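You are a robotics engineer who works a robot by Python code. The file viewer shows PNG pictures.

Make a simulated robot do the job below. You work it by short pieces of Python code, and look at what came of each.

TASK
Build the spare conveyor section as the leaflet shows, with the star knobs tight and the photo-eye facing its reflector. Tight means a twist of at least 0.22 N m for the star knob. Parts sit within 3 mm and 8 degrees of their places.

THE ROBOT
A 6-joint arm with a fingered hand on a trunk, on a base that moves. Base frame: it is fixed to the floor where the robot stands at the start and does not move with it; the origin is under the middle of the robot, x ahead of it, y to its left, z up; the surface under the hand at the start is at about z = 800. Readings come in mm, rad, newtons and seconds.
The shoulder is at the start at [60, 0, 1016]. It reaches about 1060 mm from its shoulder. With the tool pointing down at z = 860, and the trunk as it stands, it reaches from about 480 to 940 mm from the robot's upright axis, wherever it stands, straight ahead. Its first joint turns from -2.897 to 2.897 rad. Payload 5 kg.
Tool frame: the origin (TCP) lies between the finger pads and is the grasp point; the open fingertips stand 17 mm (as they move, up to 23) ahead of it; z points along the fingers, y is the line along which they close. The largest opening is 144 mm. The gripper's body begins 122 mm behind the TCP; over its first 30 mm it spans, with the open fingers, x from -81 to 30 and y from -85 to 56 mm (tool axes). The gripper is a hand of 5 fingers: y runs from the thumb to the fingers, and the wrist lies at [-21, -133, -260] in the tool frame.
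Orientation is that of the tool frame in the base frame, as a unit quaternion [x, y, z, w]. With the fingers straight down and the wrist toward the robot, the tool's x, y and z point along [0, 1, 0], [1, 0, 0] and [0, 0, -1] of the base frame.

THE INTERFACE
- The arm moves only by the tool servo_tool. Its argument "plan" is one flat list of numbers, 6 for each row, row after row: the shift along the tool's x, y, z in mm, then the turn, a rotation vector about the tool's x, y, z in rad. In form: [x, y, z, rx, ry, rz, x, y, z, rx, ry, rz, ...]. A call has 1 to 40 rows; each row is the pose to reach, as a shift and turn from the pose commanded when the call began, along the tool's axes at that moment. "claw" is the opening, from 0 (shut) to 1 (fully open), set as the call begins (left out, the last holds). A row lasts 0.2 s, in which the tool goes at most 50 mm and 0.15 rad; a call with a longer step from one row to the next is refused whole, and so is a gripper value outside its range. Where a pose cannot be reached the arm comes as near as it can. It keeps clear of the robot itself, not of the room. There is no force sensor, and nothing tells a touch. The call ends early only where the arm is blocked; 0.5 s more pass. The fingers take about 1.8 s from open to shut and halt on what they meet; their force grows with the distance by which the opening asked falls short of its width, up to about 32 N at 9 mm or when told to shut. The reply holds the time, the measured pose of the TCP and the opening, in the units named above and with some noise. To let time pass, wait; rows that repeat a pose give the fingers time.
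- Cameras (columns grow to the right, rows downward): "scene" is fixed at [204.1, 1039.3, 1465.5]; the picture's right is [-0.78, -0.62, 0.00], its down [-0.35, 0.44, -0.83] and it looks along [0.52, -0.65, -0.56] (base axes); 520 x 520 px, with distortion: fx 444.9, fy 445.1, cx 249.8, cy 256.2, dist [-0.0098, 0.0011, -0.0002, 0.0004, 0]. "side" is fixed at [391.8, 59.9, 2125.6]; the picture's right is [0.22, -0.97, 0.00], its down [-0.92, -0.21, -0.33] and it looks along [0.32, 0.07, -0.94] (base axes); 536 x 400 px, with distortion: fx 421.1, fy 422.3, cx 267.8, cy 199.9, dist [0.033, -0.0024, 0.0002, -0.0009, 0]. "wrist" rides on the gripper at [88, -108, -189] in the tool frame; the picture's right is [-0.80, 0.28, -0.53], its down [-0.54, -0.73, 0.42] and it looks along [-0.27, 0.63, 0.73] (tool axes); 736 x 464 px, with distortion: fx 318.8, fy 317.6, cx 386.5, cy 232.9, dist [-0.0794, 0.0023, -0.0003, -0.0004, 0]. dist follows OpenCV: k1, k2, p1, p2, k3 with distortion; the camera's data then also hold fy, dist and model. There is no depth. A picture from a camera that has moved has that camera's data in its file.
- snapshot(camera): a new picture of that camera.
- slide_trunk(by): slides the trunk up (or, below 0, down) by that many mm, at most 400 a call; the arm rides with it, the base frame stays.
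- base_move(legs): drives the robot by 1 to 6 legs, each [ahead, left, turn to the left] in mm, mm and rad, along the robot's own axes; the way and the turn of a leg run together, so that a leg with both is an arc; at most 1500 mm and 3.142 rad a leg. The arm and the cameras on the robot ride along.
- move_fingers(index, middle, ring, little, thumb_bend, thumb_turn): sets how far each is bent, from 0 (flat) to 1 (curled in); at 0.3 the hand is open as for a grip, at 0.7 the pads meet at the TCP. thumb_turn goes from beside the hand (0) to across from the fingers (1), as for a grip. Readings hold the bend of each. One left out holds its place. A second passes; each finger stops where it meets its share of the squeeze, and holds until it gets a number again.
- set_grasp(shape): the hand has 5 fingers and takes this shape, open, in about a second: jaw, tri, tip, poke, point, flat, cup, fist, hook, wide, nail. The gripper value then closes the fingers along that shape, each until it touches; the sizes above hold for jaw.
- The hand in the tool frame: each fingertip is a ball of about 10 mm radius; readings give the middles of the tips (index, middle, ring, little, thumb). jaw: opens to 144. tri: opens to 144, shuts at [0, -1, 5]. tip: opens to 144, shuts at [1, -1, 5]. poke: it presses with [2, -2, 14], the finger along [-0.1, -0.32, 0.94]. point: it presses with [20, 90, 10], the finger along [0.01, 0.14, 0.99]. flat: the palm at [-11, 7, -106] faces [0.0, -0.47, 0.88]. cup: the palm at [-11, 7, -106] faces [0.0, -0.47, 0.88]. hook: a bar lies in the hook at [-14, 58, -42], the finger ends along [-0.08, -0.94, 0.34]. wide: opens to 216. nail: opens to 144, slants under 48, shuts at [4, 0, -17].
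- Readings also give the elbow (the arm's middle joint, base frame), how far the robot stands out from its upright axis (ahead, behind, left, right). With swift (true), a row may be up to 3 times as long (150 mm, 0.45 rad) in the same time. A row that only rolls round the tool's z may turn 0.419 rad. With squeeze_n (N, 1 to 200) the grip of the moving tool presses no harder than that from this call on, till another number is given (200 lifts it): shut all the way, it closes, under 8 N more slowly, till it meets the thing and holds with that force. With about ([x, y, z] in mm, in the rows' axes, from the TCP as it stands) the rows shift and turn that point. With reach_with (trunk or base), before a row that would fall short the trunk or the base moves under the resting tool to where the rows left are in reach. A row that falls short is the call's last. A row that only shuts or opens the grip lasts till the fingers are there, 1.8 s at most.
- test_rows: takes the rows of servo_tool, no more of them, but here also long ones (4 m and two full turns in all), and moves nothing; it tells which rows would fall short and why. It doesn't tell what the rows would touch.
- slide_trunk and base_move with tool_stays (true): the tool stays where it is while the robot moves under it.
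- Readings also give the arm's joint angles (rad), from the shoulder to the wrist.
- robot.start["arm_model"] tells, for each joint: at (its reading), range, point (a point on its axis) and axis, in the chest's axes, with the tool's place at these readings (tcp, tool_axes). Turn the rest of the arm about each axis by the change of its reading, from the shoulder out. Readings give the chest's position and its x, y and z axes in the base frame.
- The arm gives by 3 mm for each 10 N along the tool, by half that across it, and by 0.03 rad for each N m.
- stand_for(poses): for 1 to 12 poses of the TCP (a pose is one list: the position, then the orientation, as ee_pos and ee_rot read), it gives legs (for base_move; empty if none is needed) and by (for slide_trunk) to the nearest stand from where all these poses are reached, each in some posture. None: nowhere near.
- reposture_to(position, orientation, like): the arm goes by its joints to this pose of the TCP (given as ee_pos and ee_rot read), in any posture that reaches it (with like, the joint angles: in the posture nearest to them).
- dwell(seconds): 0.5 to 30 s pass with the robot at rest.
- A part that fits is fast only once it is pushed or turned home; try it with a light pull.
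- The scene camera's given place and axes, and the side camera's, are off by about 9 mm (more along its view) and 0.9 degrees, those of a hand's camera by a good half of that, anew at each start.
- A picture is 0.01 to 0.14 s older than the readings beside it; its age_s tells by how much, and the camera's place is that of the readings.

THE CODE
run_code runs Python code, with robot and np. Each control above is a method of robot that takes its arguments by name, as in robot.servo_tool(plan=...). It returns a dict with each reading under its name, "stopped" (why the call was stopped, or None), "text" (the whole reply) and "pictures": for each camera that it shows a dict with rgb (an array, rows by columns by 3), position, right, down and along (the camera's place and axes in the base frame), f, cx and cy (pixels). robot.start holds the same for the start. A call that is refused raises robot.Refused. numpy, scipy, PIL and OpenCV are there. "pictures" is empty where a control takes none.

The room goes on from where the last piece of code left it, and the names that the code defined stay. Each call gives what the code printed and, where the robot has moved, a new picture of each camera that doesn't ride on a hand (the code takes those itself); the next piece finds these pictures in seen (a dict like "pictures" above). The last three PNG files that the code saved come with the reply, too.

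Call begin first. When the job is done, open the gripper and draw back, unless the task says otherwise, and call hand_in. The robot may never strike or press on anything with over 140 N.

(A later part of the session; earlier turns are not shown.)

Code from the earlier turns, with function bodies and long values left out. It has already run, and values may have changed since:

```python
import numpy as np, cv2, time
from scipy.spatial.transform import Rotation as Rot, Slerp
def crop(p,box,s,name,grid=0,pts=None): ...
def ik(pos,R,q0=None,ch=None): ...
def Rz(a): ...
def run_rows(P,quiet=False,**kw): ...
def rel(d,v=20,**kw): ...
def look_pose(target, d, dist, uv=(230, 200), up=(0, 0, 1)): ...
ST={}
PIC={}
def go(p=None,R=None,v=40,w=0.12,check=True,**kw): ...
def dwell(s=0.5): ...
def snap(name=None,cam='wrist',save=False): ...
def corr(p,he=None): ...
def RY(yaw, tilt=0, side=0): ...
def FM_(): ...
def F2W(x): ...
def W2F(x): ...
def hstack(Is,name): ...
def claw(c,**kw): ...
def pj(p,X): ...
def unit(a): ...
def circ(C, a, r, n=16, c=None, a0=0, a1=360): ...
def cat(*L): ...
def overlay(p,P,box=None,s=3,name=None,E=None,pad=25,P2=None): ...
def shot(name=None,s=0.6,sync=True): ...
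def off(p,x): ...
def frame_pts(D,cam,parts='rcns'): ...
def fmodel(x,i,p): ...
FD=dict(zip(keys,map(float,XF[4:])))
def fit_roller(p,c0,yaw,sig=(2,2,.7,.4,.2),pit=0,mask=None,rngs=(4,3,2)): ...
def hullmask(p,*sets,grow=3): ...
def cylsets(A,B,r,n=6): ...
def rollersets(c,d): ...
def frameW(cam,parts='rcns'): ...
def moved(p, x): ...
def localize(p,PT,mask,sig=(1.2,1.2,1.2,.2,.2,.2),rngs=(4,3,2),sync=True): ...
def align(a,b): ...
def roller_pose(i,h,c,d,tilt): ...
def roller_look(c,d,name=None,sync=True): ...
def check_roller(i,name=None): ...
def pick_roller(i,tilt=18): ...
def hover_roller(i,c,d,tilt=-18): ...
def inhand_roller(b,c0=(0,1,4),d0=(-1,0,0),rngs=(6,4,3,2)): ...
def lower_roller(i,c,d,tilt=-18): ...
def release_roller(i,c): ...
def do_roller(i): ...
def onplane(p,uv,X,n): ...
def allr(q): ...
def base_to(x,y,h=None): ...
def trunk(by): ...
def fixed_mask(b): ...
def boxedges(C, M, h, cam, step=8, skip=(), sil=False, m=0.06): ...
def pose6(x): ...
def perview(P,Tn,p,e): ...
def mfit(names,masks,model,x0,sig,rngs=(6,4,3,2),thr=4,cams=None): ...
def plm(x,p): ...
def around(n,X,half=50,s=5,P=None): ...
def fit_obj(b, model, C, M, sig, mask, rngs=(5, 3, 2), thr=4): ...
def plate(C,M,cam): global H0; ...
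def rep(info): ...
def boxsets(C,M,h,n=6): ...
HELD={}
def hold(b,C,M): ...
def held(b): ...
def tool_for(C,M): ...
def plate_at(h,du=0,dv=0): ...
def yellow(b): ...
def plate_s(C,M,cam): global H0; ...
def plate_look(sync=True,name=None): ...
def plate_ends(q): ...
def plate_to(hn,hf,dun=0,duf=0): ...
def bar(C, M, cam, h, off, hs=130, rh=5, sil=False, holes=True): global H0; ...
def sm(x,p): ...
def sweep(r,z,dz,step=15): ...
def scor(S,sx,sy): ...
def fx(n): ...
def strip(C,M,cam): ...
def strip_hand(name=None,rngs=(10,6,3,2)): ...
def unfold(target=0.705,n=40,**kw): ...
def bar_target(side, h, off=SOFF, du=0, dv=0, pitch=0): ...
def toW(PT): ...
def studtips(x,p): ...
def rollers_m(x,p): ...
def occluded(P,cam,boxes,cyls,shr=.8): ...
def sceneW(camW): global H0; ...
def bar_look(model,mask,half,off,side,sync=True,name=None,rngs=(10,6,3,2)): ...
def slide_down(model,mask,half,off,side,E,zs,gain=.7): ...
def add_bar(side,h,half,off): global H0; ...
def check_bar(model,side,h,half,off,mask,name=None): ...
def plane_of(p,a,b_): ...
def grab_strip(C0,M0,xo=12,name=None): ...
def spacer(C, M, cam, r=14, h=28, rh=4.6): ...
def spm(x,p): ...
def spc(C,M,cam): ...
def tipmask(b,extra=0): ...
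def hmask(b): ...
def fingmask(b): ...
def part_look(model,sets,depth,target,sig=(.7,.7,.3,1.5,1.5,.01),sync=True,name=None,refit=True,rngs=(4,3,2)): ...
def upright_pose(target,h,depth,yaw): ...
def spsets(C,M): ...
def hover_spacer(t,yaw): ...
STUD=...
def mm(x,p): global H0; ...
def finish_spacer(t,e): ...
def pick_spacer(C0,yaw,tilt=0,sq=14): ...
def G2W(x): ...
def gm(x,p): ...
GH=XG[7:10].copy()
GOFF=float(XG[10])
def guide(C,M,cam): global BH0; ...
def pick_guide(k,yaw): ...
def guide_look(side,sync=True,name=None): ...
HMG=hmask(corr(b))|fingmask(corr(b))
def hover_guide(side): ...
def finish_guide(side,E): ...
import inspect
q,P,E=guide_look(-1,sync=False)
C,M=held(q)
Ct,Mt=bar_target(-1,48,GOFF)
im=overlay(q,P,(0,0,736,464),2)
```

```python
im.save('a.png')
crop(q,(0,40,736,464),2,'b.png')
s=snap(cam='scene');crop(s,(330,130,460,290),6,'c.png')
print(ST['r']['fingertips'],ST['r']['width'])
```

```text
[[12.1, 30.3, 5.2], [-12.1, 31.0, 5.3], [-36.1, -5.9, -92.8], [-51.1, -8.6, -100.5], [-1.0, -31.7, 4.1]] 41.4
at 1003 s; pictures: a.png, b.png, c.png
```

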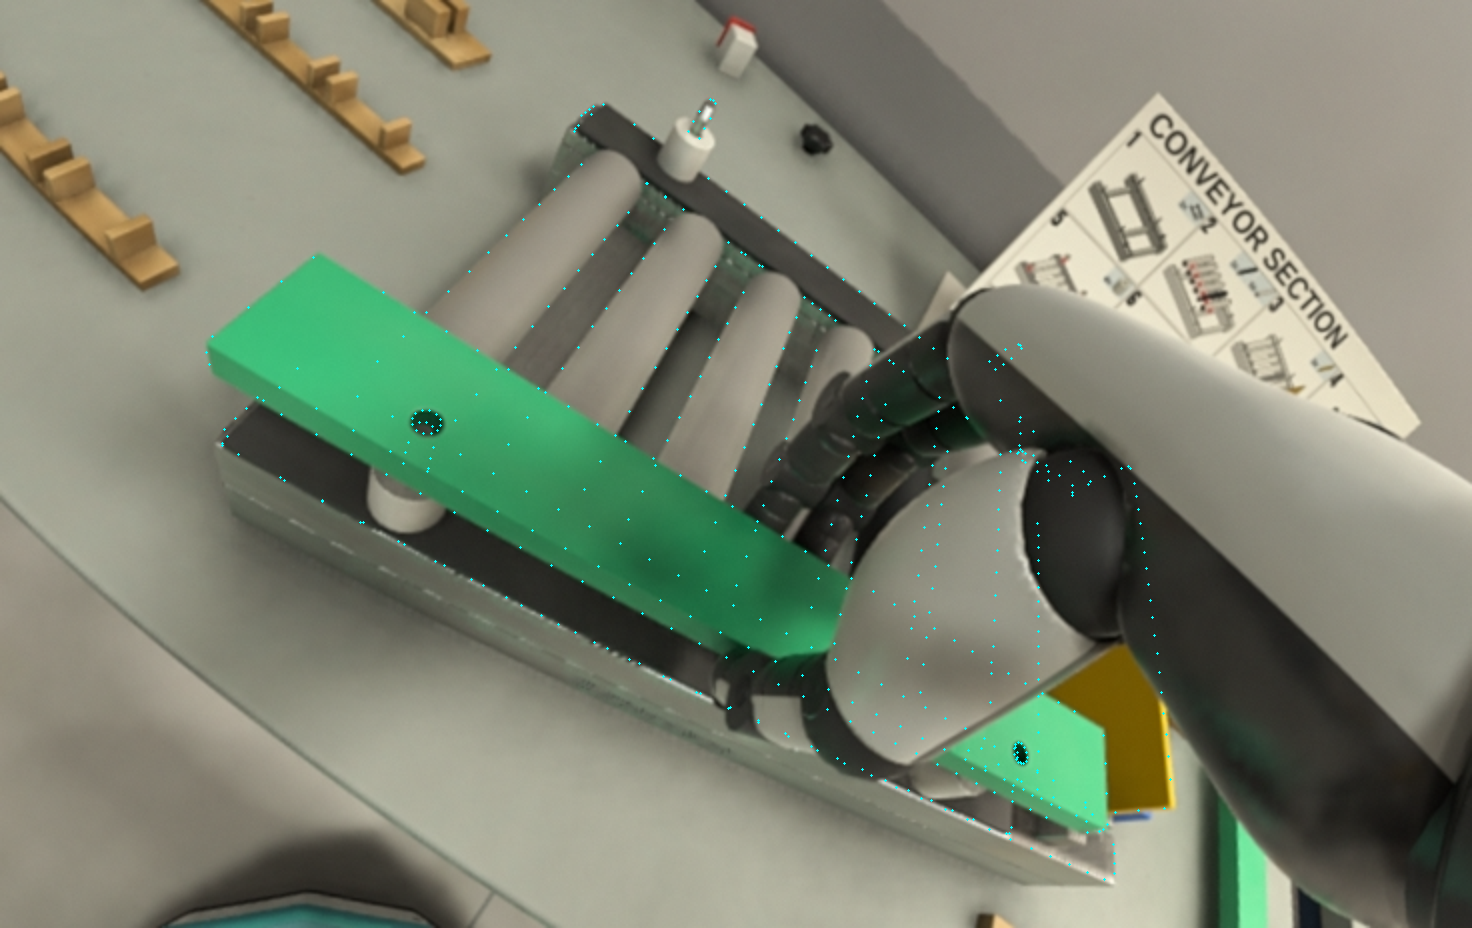

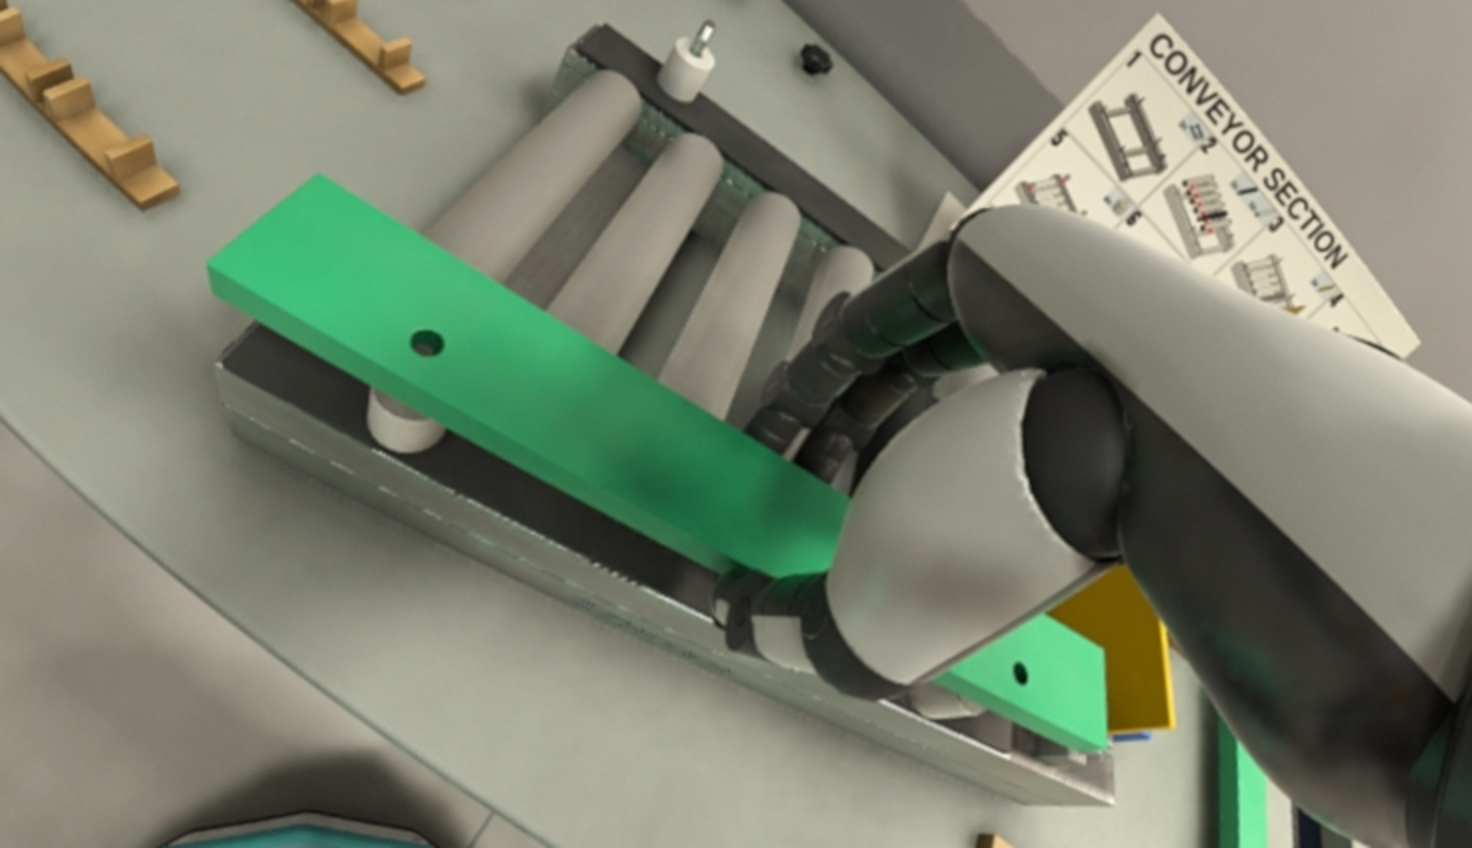

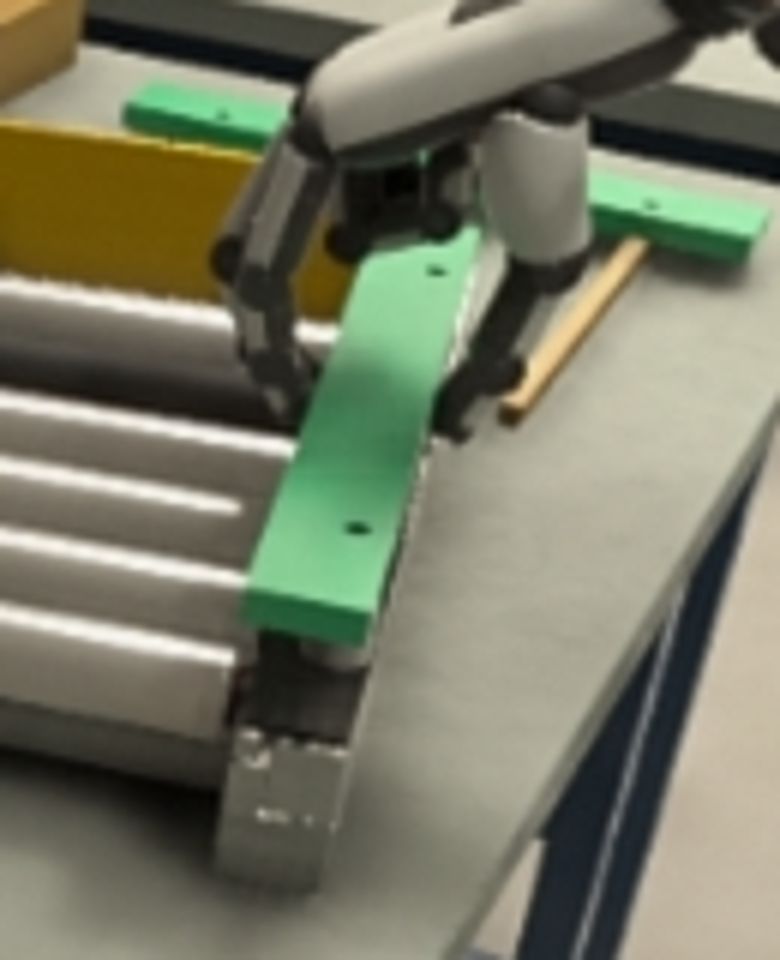

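```python
for k in range(4):
    rel([0,0,-3],v=1.5,quiet=True);q,P,E=guide_look(-1,sync=False)
    C,M=held(q);print('  rot err',np.degrees(Rot.from_matrix(Mt.T@M).as_rotvec()).round(2))
    if (q['tp']-ST['p'])[2]>2.5:break
```

```text
slip [-0.4 -0.1 -0.2] [-1.  -0.1 -0. ] 88 0.18 loc [-0.5 -1.7 -0.7 -0.   0.1  0.1] 172 0.19 
  hole err (cam side, other) [-0.5 -1.  39.8] [-0.7 -0.1 45.9] lag [-0.8  1.1  0.8]
  rot err [-1.35 -0.37 -0.18]
slip [-0.2  0.1  0.1] [-1.  -0.1  0.1] 90 0.16 loc [-0.2 -0.6 -0.7  0.   0.   0.1] 172 0.18 
  hole err (cam side, other) [-0.7 -0.4 35.1] [-0.7  0.1 45.8] lag [-0.5  1.2  1.5]
  rot err [-2.36 -0.46 -0.11]
slip [ 0.2 -0.   0. ] [-0.  0. -0.] 88 0.18 loc [-0.2 -0.6 -0.7  0.   0.   0.1] 169 0.15 
  hole err (cam side, other) [-0.8 -0.3 34.7] [-0.8  0.2 45.5] lag [-0.3  1.2  4.1]
  rot err [-2.39 -0.44 -0.11]
at 1007 s; pictures: scene, side
```

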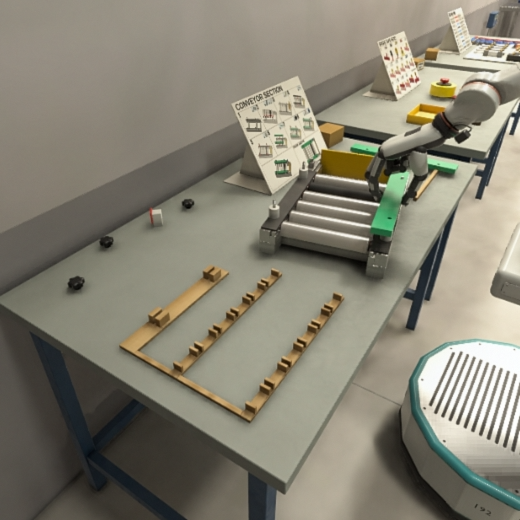

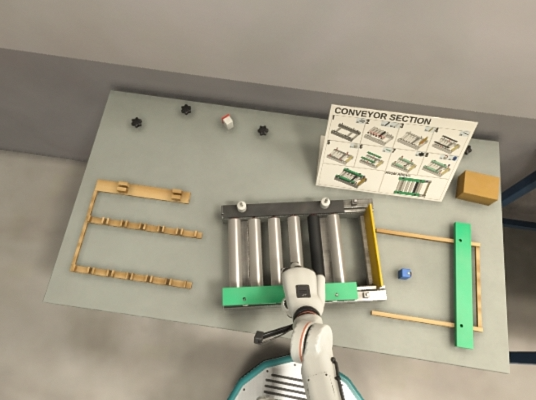

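```python
rel([0,0,9],v=2.5,quiet=True);q,P,E=guide_look(-1,sync=False)
rel([0,0,4],v=2,quiet=True);q,P,E=guide_look(-1,sync=False)
C,M=held(q);print('  rot err',np.degrees(Rot.from_matrix(Mt.T@M).as_rotvec()).round(2))
hstack([crop(q,(430,320,590,460),5,None),overlay(q,P,(430,320,590,460),5)]).save('a.png')
```

```text
slip [ 0.1 -0.4 -0. ] [ 1.8  0.6 -0.1] 91 0.17 loc [-1.2 -0.6 -0.8 -0.   0.1  0.1] 173 0.15 
  hole err (cam side, other) [ 0.2 -0.5 43.8] [-0.   0.2 46.4] lag [-0.1  0.7  0.2]
slip [ 0.2  0.1 -0.1] [1.6 0.1 0. ] 92 0.19 loc [-0.6 -0.6 -0.4  0.   0.   0.1] 175 0.17 
  hole err (cam side, other) [ 0.5 -0.5 52.9] [ 0.3  0.1 47.8] lag [-0.3  0.5  1.5]
  rot err [ 1.13  0.35 -0.14]
Traceback (most recent call last):
  File "code104", line 5, in <module>
    hstack([crop(q,(430,320,590,460),5,None),overlay(q,P,(430,320,590,460),5)]).save('a.png')
    ~~~~~~^^^^^^^^^^^^^^^^^^^^^^^^^^^^^^^^^^^^^^^^^^^^^^^^^^^^^^^^^^^^^^^^^^^^^
TypeError: hstack() missing 1 required positional argument: 'name'
at 1010 s; pictures: scene, side
```

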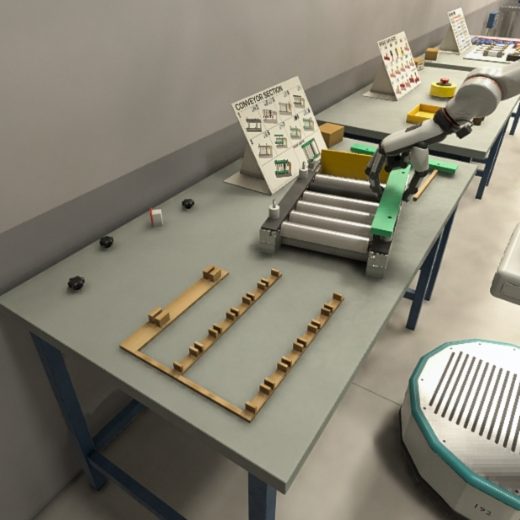

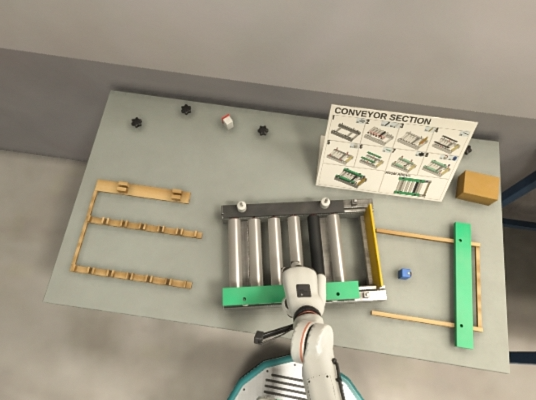

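```python
hstack([crop(q,(430,320,590,460),5,None),overlay(q,P,(430,320,590,460),5)],'a.png')
s=snap(cam='side');crop(s,(210,250,400,320),7,'b.png')
```

```text
at 1010 s; pictures: a.png, b.png
```

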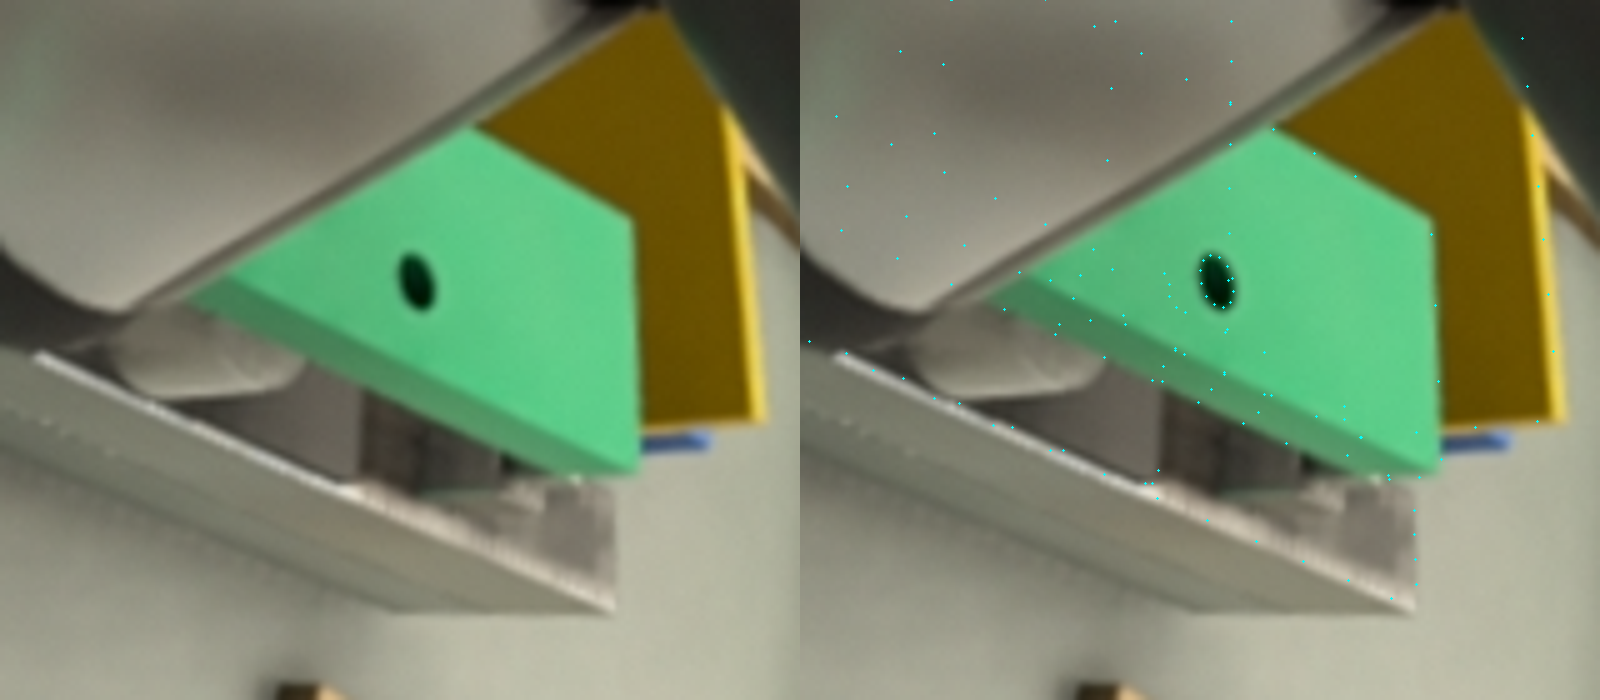

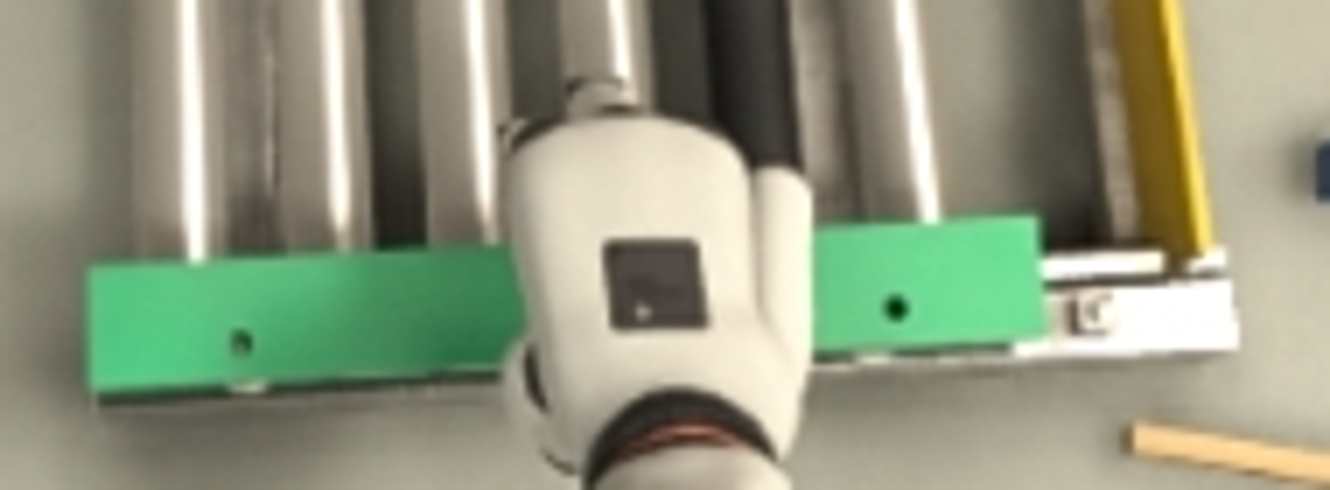

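```python
def wiggle(dz,amp=0.8,ya=0.0,cycles=2,n=8,off=(0,0)):
    p0,R0=ST['p'].copy(),ST['R'].copy();P=[];N=cycles*n
    for k in range(1,N+1):
        t=2*np.pi*k/n;s=min(1,k/2,(N-k)/2+0.0)
        P.append((p0+FM_()@np.array([s*amp*np.cos(t)+off[0]*k/N,s*amp*np.sin(t)+off[1]*k/N,dz*k/N]),Rz(s*ya*np.sin(t))@R0))
    return run_rows(P,quiet=True)
rel([0,0,-4],v=1.5,quiet=True);q,P,E=guide_look(-1,sync=False)
for k in range(3):
    wiggle(-2,amp=1.0,ya=0.0);q,P,E=guide_look(-1,sync=False)
    C,M=held(q);print('  rot err',np.degrees(Rot.from_matrix(Mt.T@M).as_rotvec()).round(2))
    if (q['tp']-ST['p'])[2]>2.5 or abs(E[0][2]-E[1][2])>5:break
```

```text
slip [-0.2  0.   0.1] [-0.9 -0.1  0. ] 88 0.17 loc [-1.4  0.5 -0.5  0.1  0.1  0.1] 172 0.21 
  hole err (cam side, other) [ 0.3 -0.2 46.3] [ 0.1  0.  46. ] lag [-0.2  0.8  1.3]
slip [ 0.   0.3 -0.3] [-0.1 -0.7 -0. ] 89 0.19 loc [-1.4  0.6 -0.7  0.1 -0.   0.1] 171 0.18 
  hole err (cam side, other) [-0.2 -0.4 46.2] [-0.4 -0.  45.8] lag [-0.6  1.2  2.8]
  rot err [ 0.1  -0.51 -0.1 ]
at 1015 s; pictures: scene, side
```

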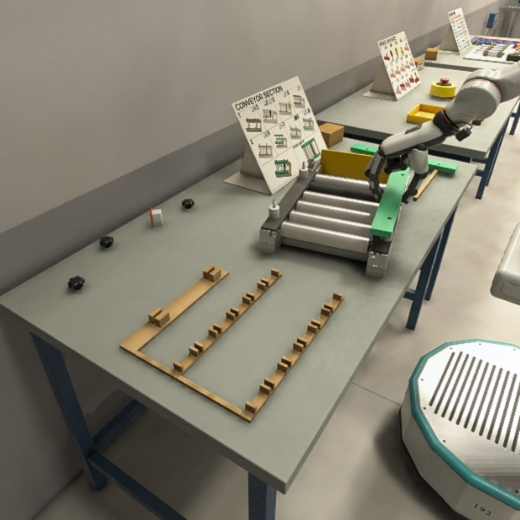

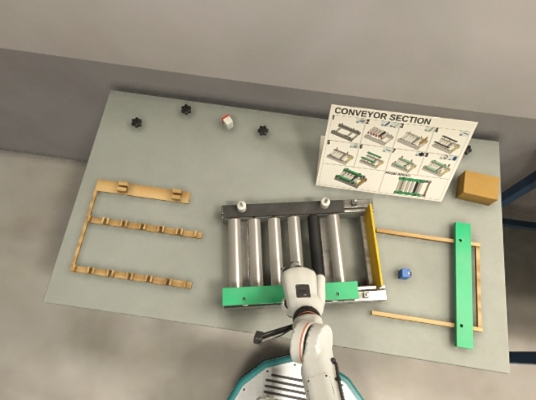

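```python
for amp,ya in((1.8,0),(1.2,0.5),(2.2,0)):
    wiggle(0,amp=amp,ya=ya,cycles=2,n=12);q,P,E=guide_look(-1,sync=False)
    C,M=held(q);print('  rot err',np.degrees(Rot.from_matrix(Mt.T@M).as_rotvec()).round(2))
    if min(E[0][2],E[1][2])<44:break
```

```text
slip [-1.  -0.7 -0.2] [-1.8  0.1 -0.1] 92 0.21 loc [-1.5 -0.5  0.2  0.   0.1  0.1] 172 0.16 
  hole err (cam side, other) [ 1.2 -1.9 39.6] [ 1.1 -0.7 47.6] lag [-0.7  0.1  0.3]
  rot err [-1.77 -0.41 -0.26]
at 1021 s; pictures: scene, side
```

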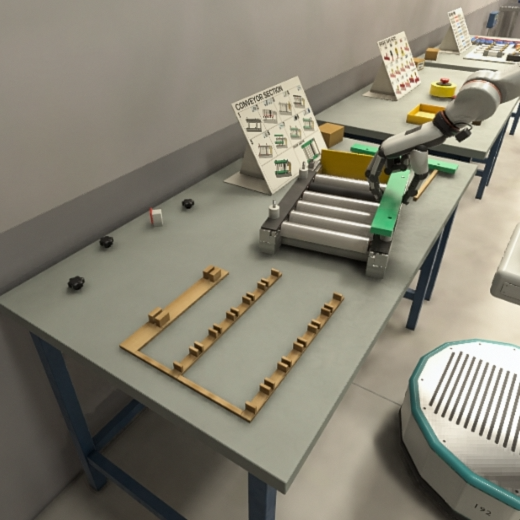

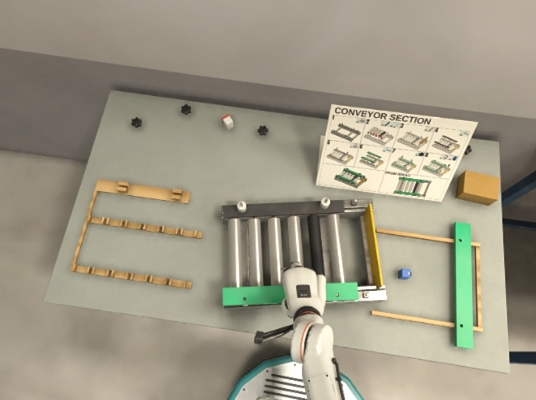

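```python
q,P,E=guide_look(-1,sync=False);q,P,E=guide_look(-1,sync=False)
C,M=held(q);print('  rot err',np.degrees(Rot.from_matrix(Mt.T@M).as_rotvec()).round(2),HELD['c'])
overlay(q,P,(80,40,600,464),3,'a.png')
```

```text
slip [-0.1 -0.  -0. ] [-0.  0.  0.] 91 0.18 loc [-1.5 -0.5  0.   0.   0.1  0. ] 173 0.16 
  hole err (cam side, other) [ 1.2 -1.7 39.7] [ 1.1 -0.6 47.8] lag [-0.6  0.2  0.4]
slip [0.2 0.1 0.1] [ 0.2 -0.1  0.2] 91 0.12 loc [-1.5 -0.5  0.2  0.   0.1  0.1] 171 0.15 
  hole err (cam side, other) [ 1.2 -0.7 40.6] [ 1.  -0.5 47.6] lag [-0.2  0.3  0.9]
  rot err [-1.55 -0.4  -0.03] [-0.417 -1.772 -3.607]
at 1022 s; pictures: scene, side, a.png
```

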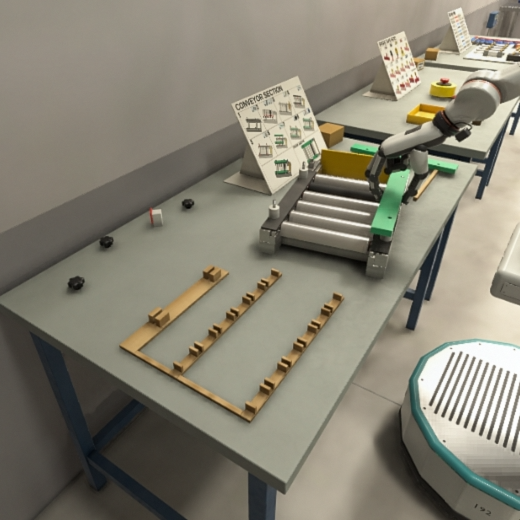

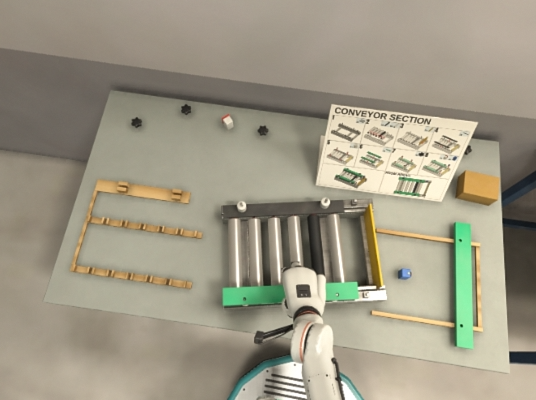

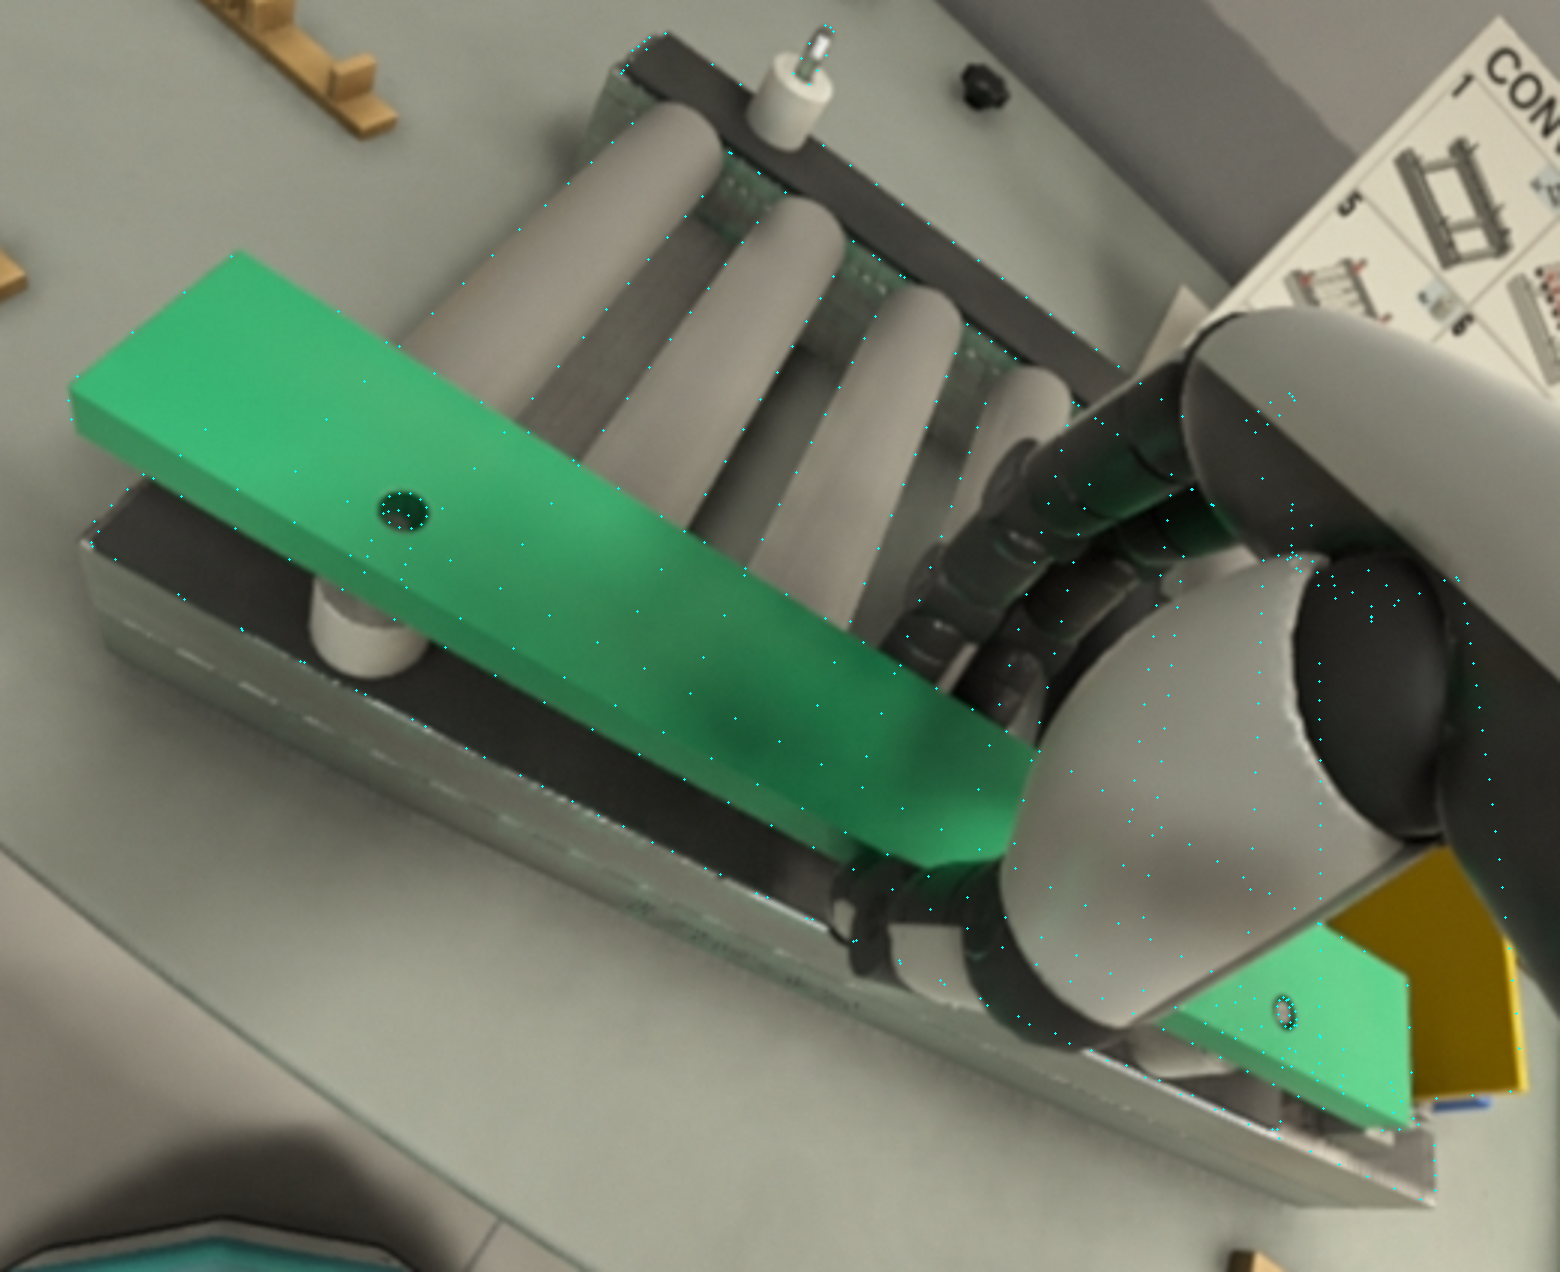

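```python
def studP(k,cam): 
    return circ(F2W([STUD[k][0],STUD[k][1],56]),[0,0,1],3.9,16,cam)[0]
ims=[]
for k in('NL','NR'):
    uv=pj(q,F2W([STUD[k][0],STUD[k][1],58]))[0];bx=(uv[0]-20,uv[1]-20,uv[0]+20,uv[1]+20)
    g=dict(q);g['rgb']=(255*(q['rgb']/255.)**.6).astype('u1')
    ims+=[crop(g,bx,10,None),overlay(g,guide(*held(q),q['position'])[0],bx,10,P2=studP(k,q['position']))]
hstack(ims,'b.png');print(STUD,FD)
```

```text
{'FL': array([-129.6,  141.6]), 'FR': array([129.6, 141.6]), 'NL': array([-129.6, -141.6]), 'NR': array([ 129.6, -141.6])} {'vo': 156.14431932705475, 'vi': 129.01103675141027, 'c0': 114.89431800153125, 'c1': 124.32125660235447, 'u0': -194.40084106457763, 'u1': 283.64153530499374, 'pitch': 61.83898437010247, 'w': 9.441448162660887, 'su': 129.58382967755423, 'sv': 141.6, 'rs': 3.862270952458719, 'h': 56.0, 'zc': -0.11007793439543162, 'us': 261.6829888308428, 'ws': 7.9138958977805896}
at 1022 s; pictures: b.png
```

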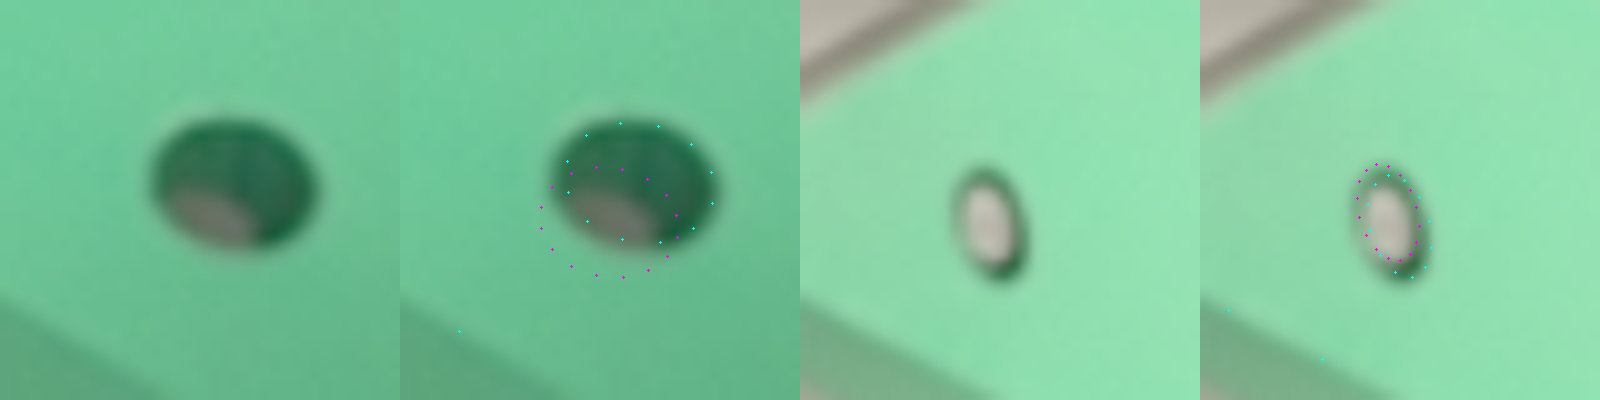

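```python
def tiltu(deg):
    # + : right end (u+) goes up
    ax=FM_()@np.array([0,-1.,0])
    go(ST['p'],Rot.from_rotvec(ax*np.radians(deg)).as_matrix()@ST['R'],w=.005,quiet=True)
def gl():
    q,P,E=guide_look(-1,sync=False)
    C,M=held(q);print('  rot err',np.degrees(Rot.from_matrix(Mt.T@M).as_rotvec()).round(2));return q,P,E
tiltu(1.5);q,P,E=gl()
for amp,ya in((1.8,0.6),(2.2,-0.6),(2.5,0)):
    wiggle(-0.5,amp=amp,ya=ya,cycles=2,n=12);q,P,E=gl()
    if E[1][2]<44.5:break
```

```text
slip [-0.3 -0.  -0. ] [-1. -0. -0.] 89 0.13 loc [-0.2 -0.4  0.9  0.   0.1  0. ] 176 0.19 
  hole err (cam side, other) [ 0.8 -0.7 41. ] [ 0.6 -0.5 46.4] lag [-0.3  1.   0.4]
  rot err [-1.18 -0.56 -0.06]
slip [0.2 0.3 0.5] [ 0.8 -0.3  0.1] 88 0.17 loc [ 0.9 -0.9  0.   0.   0.1  0.1] 175 0.18 
  hole err (cam side, other) [ 1.  -0.5 42. ] [ 0.7 -0.7 42.1] lag [-0.5  0.9 -0.4]
  rot err [-0.01 -1.08  0.04]
at 1030 s; pictures: scene, side
```

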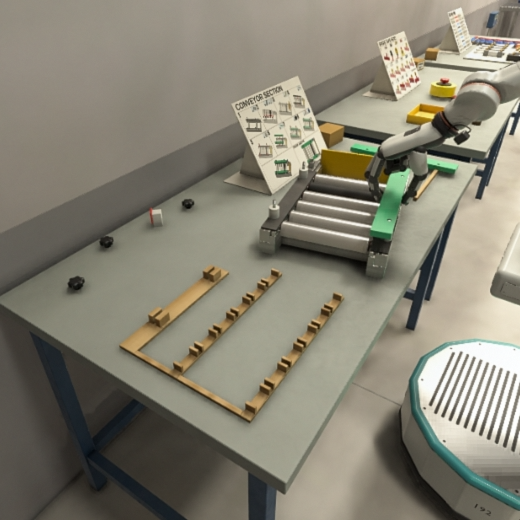

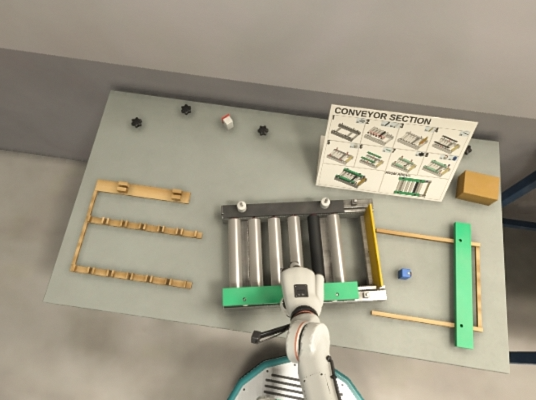

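```python
for dz in(-4,-4,-3):
    rel([0,0,dz],v=1.5,quiet=True);q,P,E=gl()
    if (q['tp']-ST['p'])[2]>2.5 or abs(E[0][2]-E[1][2])>5:break
```

```text
slip [1.3 0.1 0.4] [ 0.5  0.5 -0.2] 87 0.16 loc [-0.3 -1.1 -0.   0.1  0.1  0.1] 173 0.18 
  hole err (cam side, other) [-0.4 -0.6 39.1] [-0.6  0.2 37. ] lag [-0.4  1.1  0.1]
  rot err [ 0.46 -0.61 -0.19]
slip [0.1 0.  0.1] [0.  0.1 0. ] 86 0.2 loc [-0.2  0.1  0.2  0.1  0.1  0.1] 176 0.16 
  hole err (cam side, other) [-0.  -0.5 35.7] [-0.2  0.3 33.6] lag [-0.2  0.7  0.8]
  rot err [ 0.47 -0.52 -0.18]
slip [ 0.2 -0.  -0.1] [ 0.   0.2 -0. ] 87 0.25 loc [-0.3 -1.6  0.6 -0.   0.   0. ] 176 0.19 
  hole err (cam side, other) [-0.1 -0.5 34.4] [-0.3  0.6 32.4] lag [-0.   0.6  2.5]
  rot err [ 0.43 -0.28 -0.24]
at 1034 s; pictures: scene, side
```

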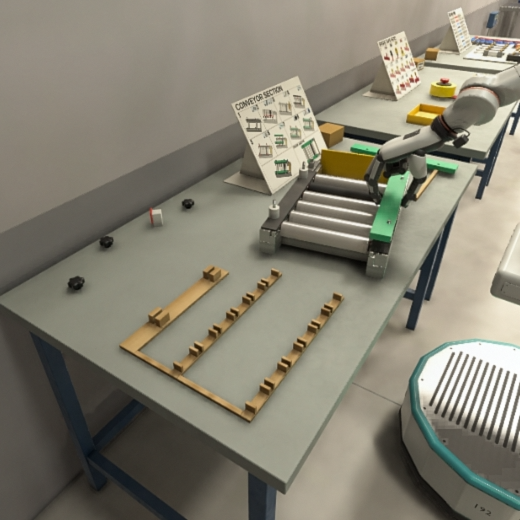

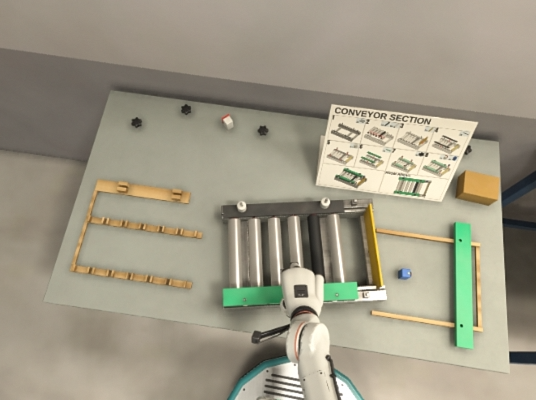

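```python
rel([0,0,1.5],v=1.5,quiet=True)
claw(0.42,squeeze_n=200);dwell();rel([0,0,25],v=8,quiet=True);rel([0,0,40],v=15,quiet=True);dwell()
b=corr(snap());q,P=check_bar(guide,-1,48,GH,GOFF,hmask(b)|fingmask(b));overlay(q,P,(0,40,640,464),2,'a.png')
```

```text
seat dev [ 0.1  -0.3   0.66  0.54 -0.25 -0.19] n80 med0.13 sd[0.17 0.26 0.37 0.18 0.47 0.08] loc [ 0.1 -1.1  0.5 -0.1 -0.   0. ] 0.18
at 1040 s; pictures: scene, side, a.png
```

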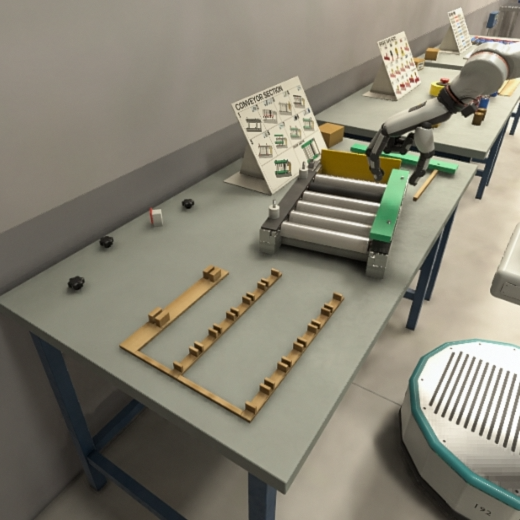

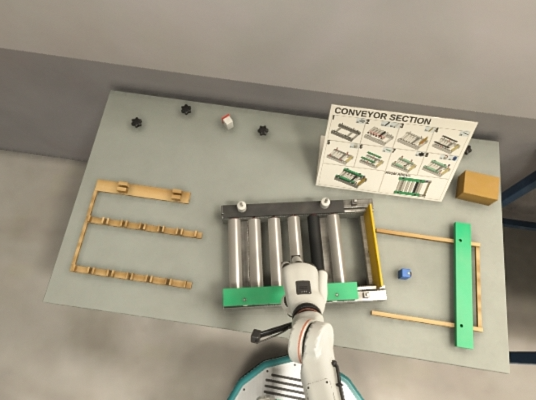

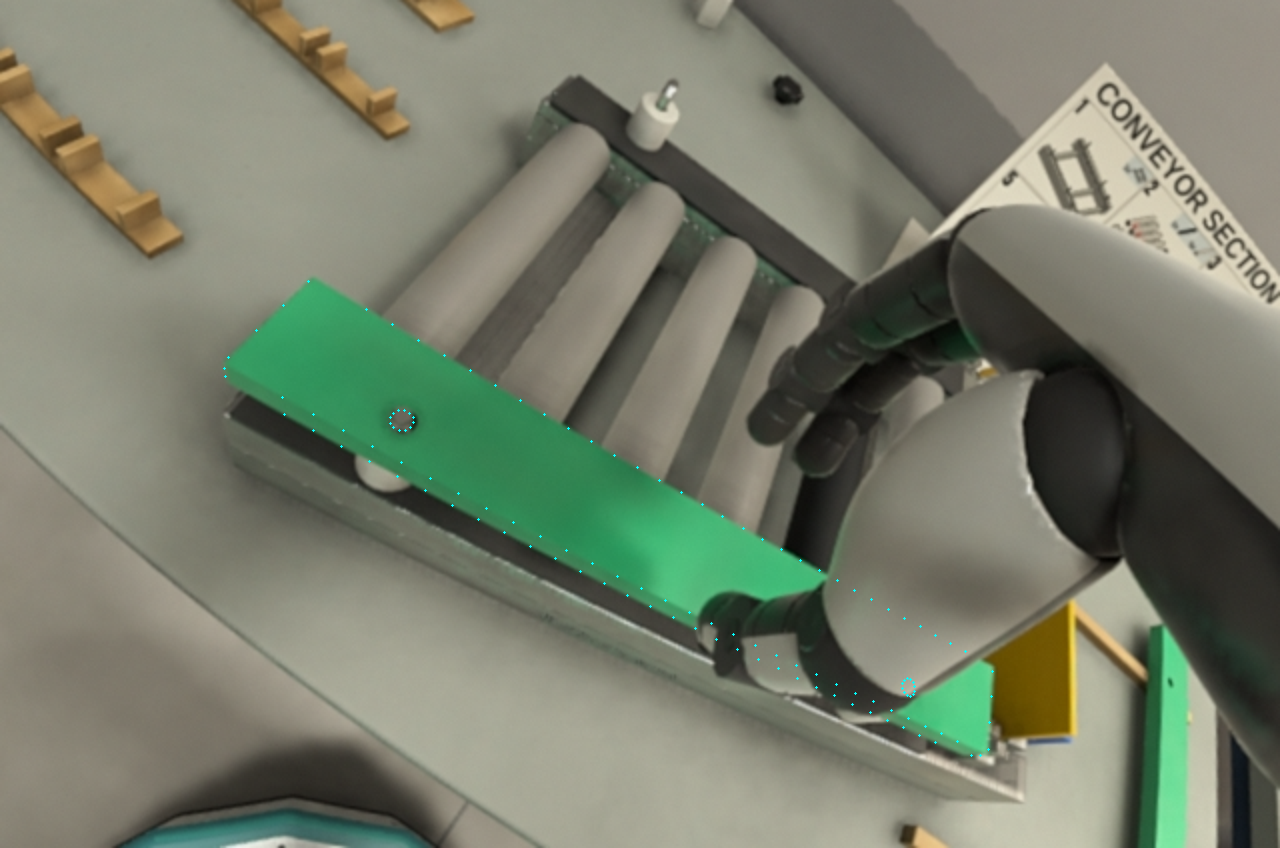

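```python
go([ST['p'][0],ST['p'][1],1010],v=20)
base_to(118,-400,0.06)
print(ST['p'],ST['r'].keys())
tg=F2W([129.6,-150,35])
p,R=look_pose(tg,FM_()@unit([0.15,0.7,-0.62]),190,uv=(230,230))
print(p,R,ik(p,R))
```

```text
at [ 558.3   14.7 1011.9] err [-1.2  2.   1.9] [ 0.2 -0.  -0. ] w 60.1 q [-0.34 -0.43  0.    2.3  -0.36  0.74  0.05] t 1040.9
base None [124.7, -395.4, 0.064] [121.5, -396.2, 1013.5] [576.9, -225.0, 1011.9]
[ 578.604 -226.543 1011.087] dict_keys(['stopped', 'text', 't', 'ee_pos', 'ee_rot', 'width', 'shape', 'bend', 'fingertips', 'joint angles', 'elbow', 'trunk travel left (down, up)', 'robot x, y, heading', 'stands out', 'chest position', 'chest axes', 'pictures'])
[ 561.382 -219.219  855.551] [[ 0.387  0.841  0.378]
 [ 0.86  -0.477  0.181]
 [ 0.333  0.255 -0.908]] (array([-0.778, -0.082,  0.   ,  2.566, -1.681,  0.938,  2.363]), 42.65944074207065)
at 1043 s; pictures: scene, side
```

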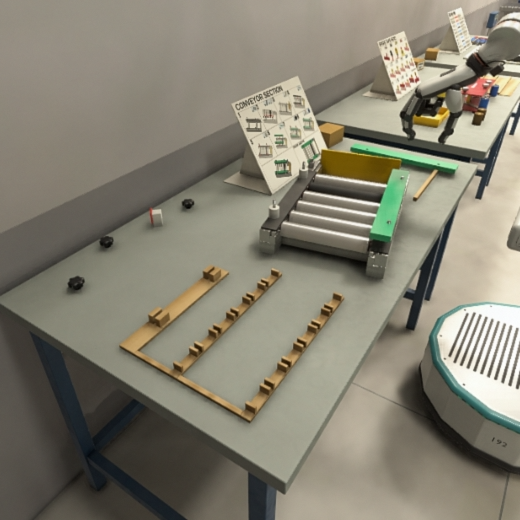

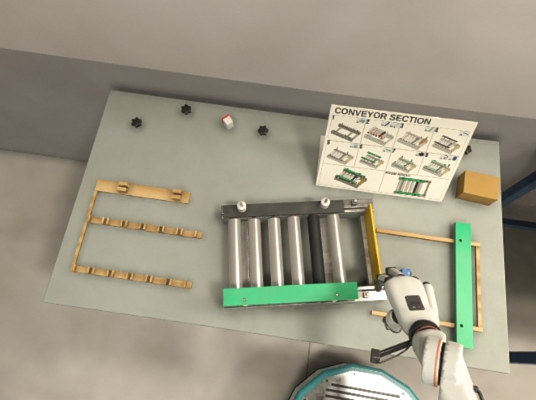

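```python
go([590,-240,975],RY(30),v=20);b=shot('nr1')
q,P=check_bar(guide,-1,48,GH,GOFF,hmask(b)|fingmask(b),name='nr1');PIC['nr1q']=q
overlay(q,P,(0,0,560,464),2.5,'b.png')
```

```text
at [ 589.6 -239.1  975.4] err [-0.4  0.9  0.4] [0.2 0.  0.3] w 60.1 q [-0.15 -0.35  0.    2.32  0.18  0.66 -0.72] t 1044.4
seat dev [ 0.32  0.67  1.59  0.38 -0.51 -0.23] n114 med0.19 sd[0.38 0.28 0.59 0.27 0.37 0.17] loc [-0.9  0.5  0.3 -0.1  0.1  0.2] 0.23
at 1046 s; pictures: scene, side, b.png
```

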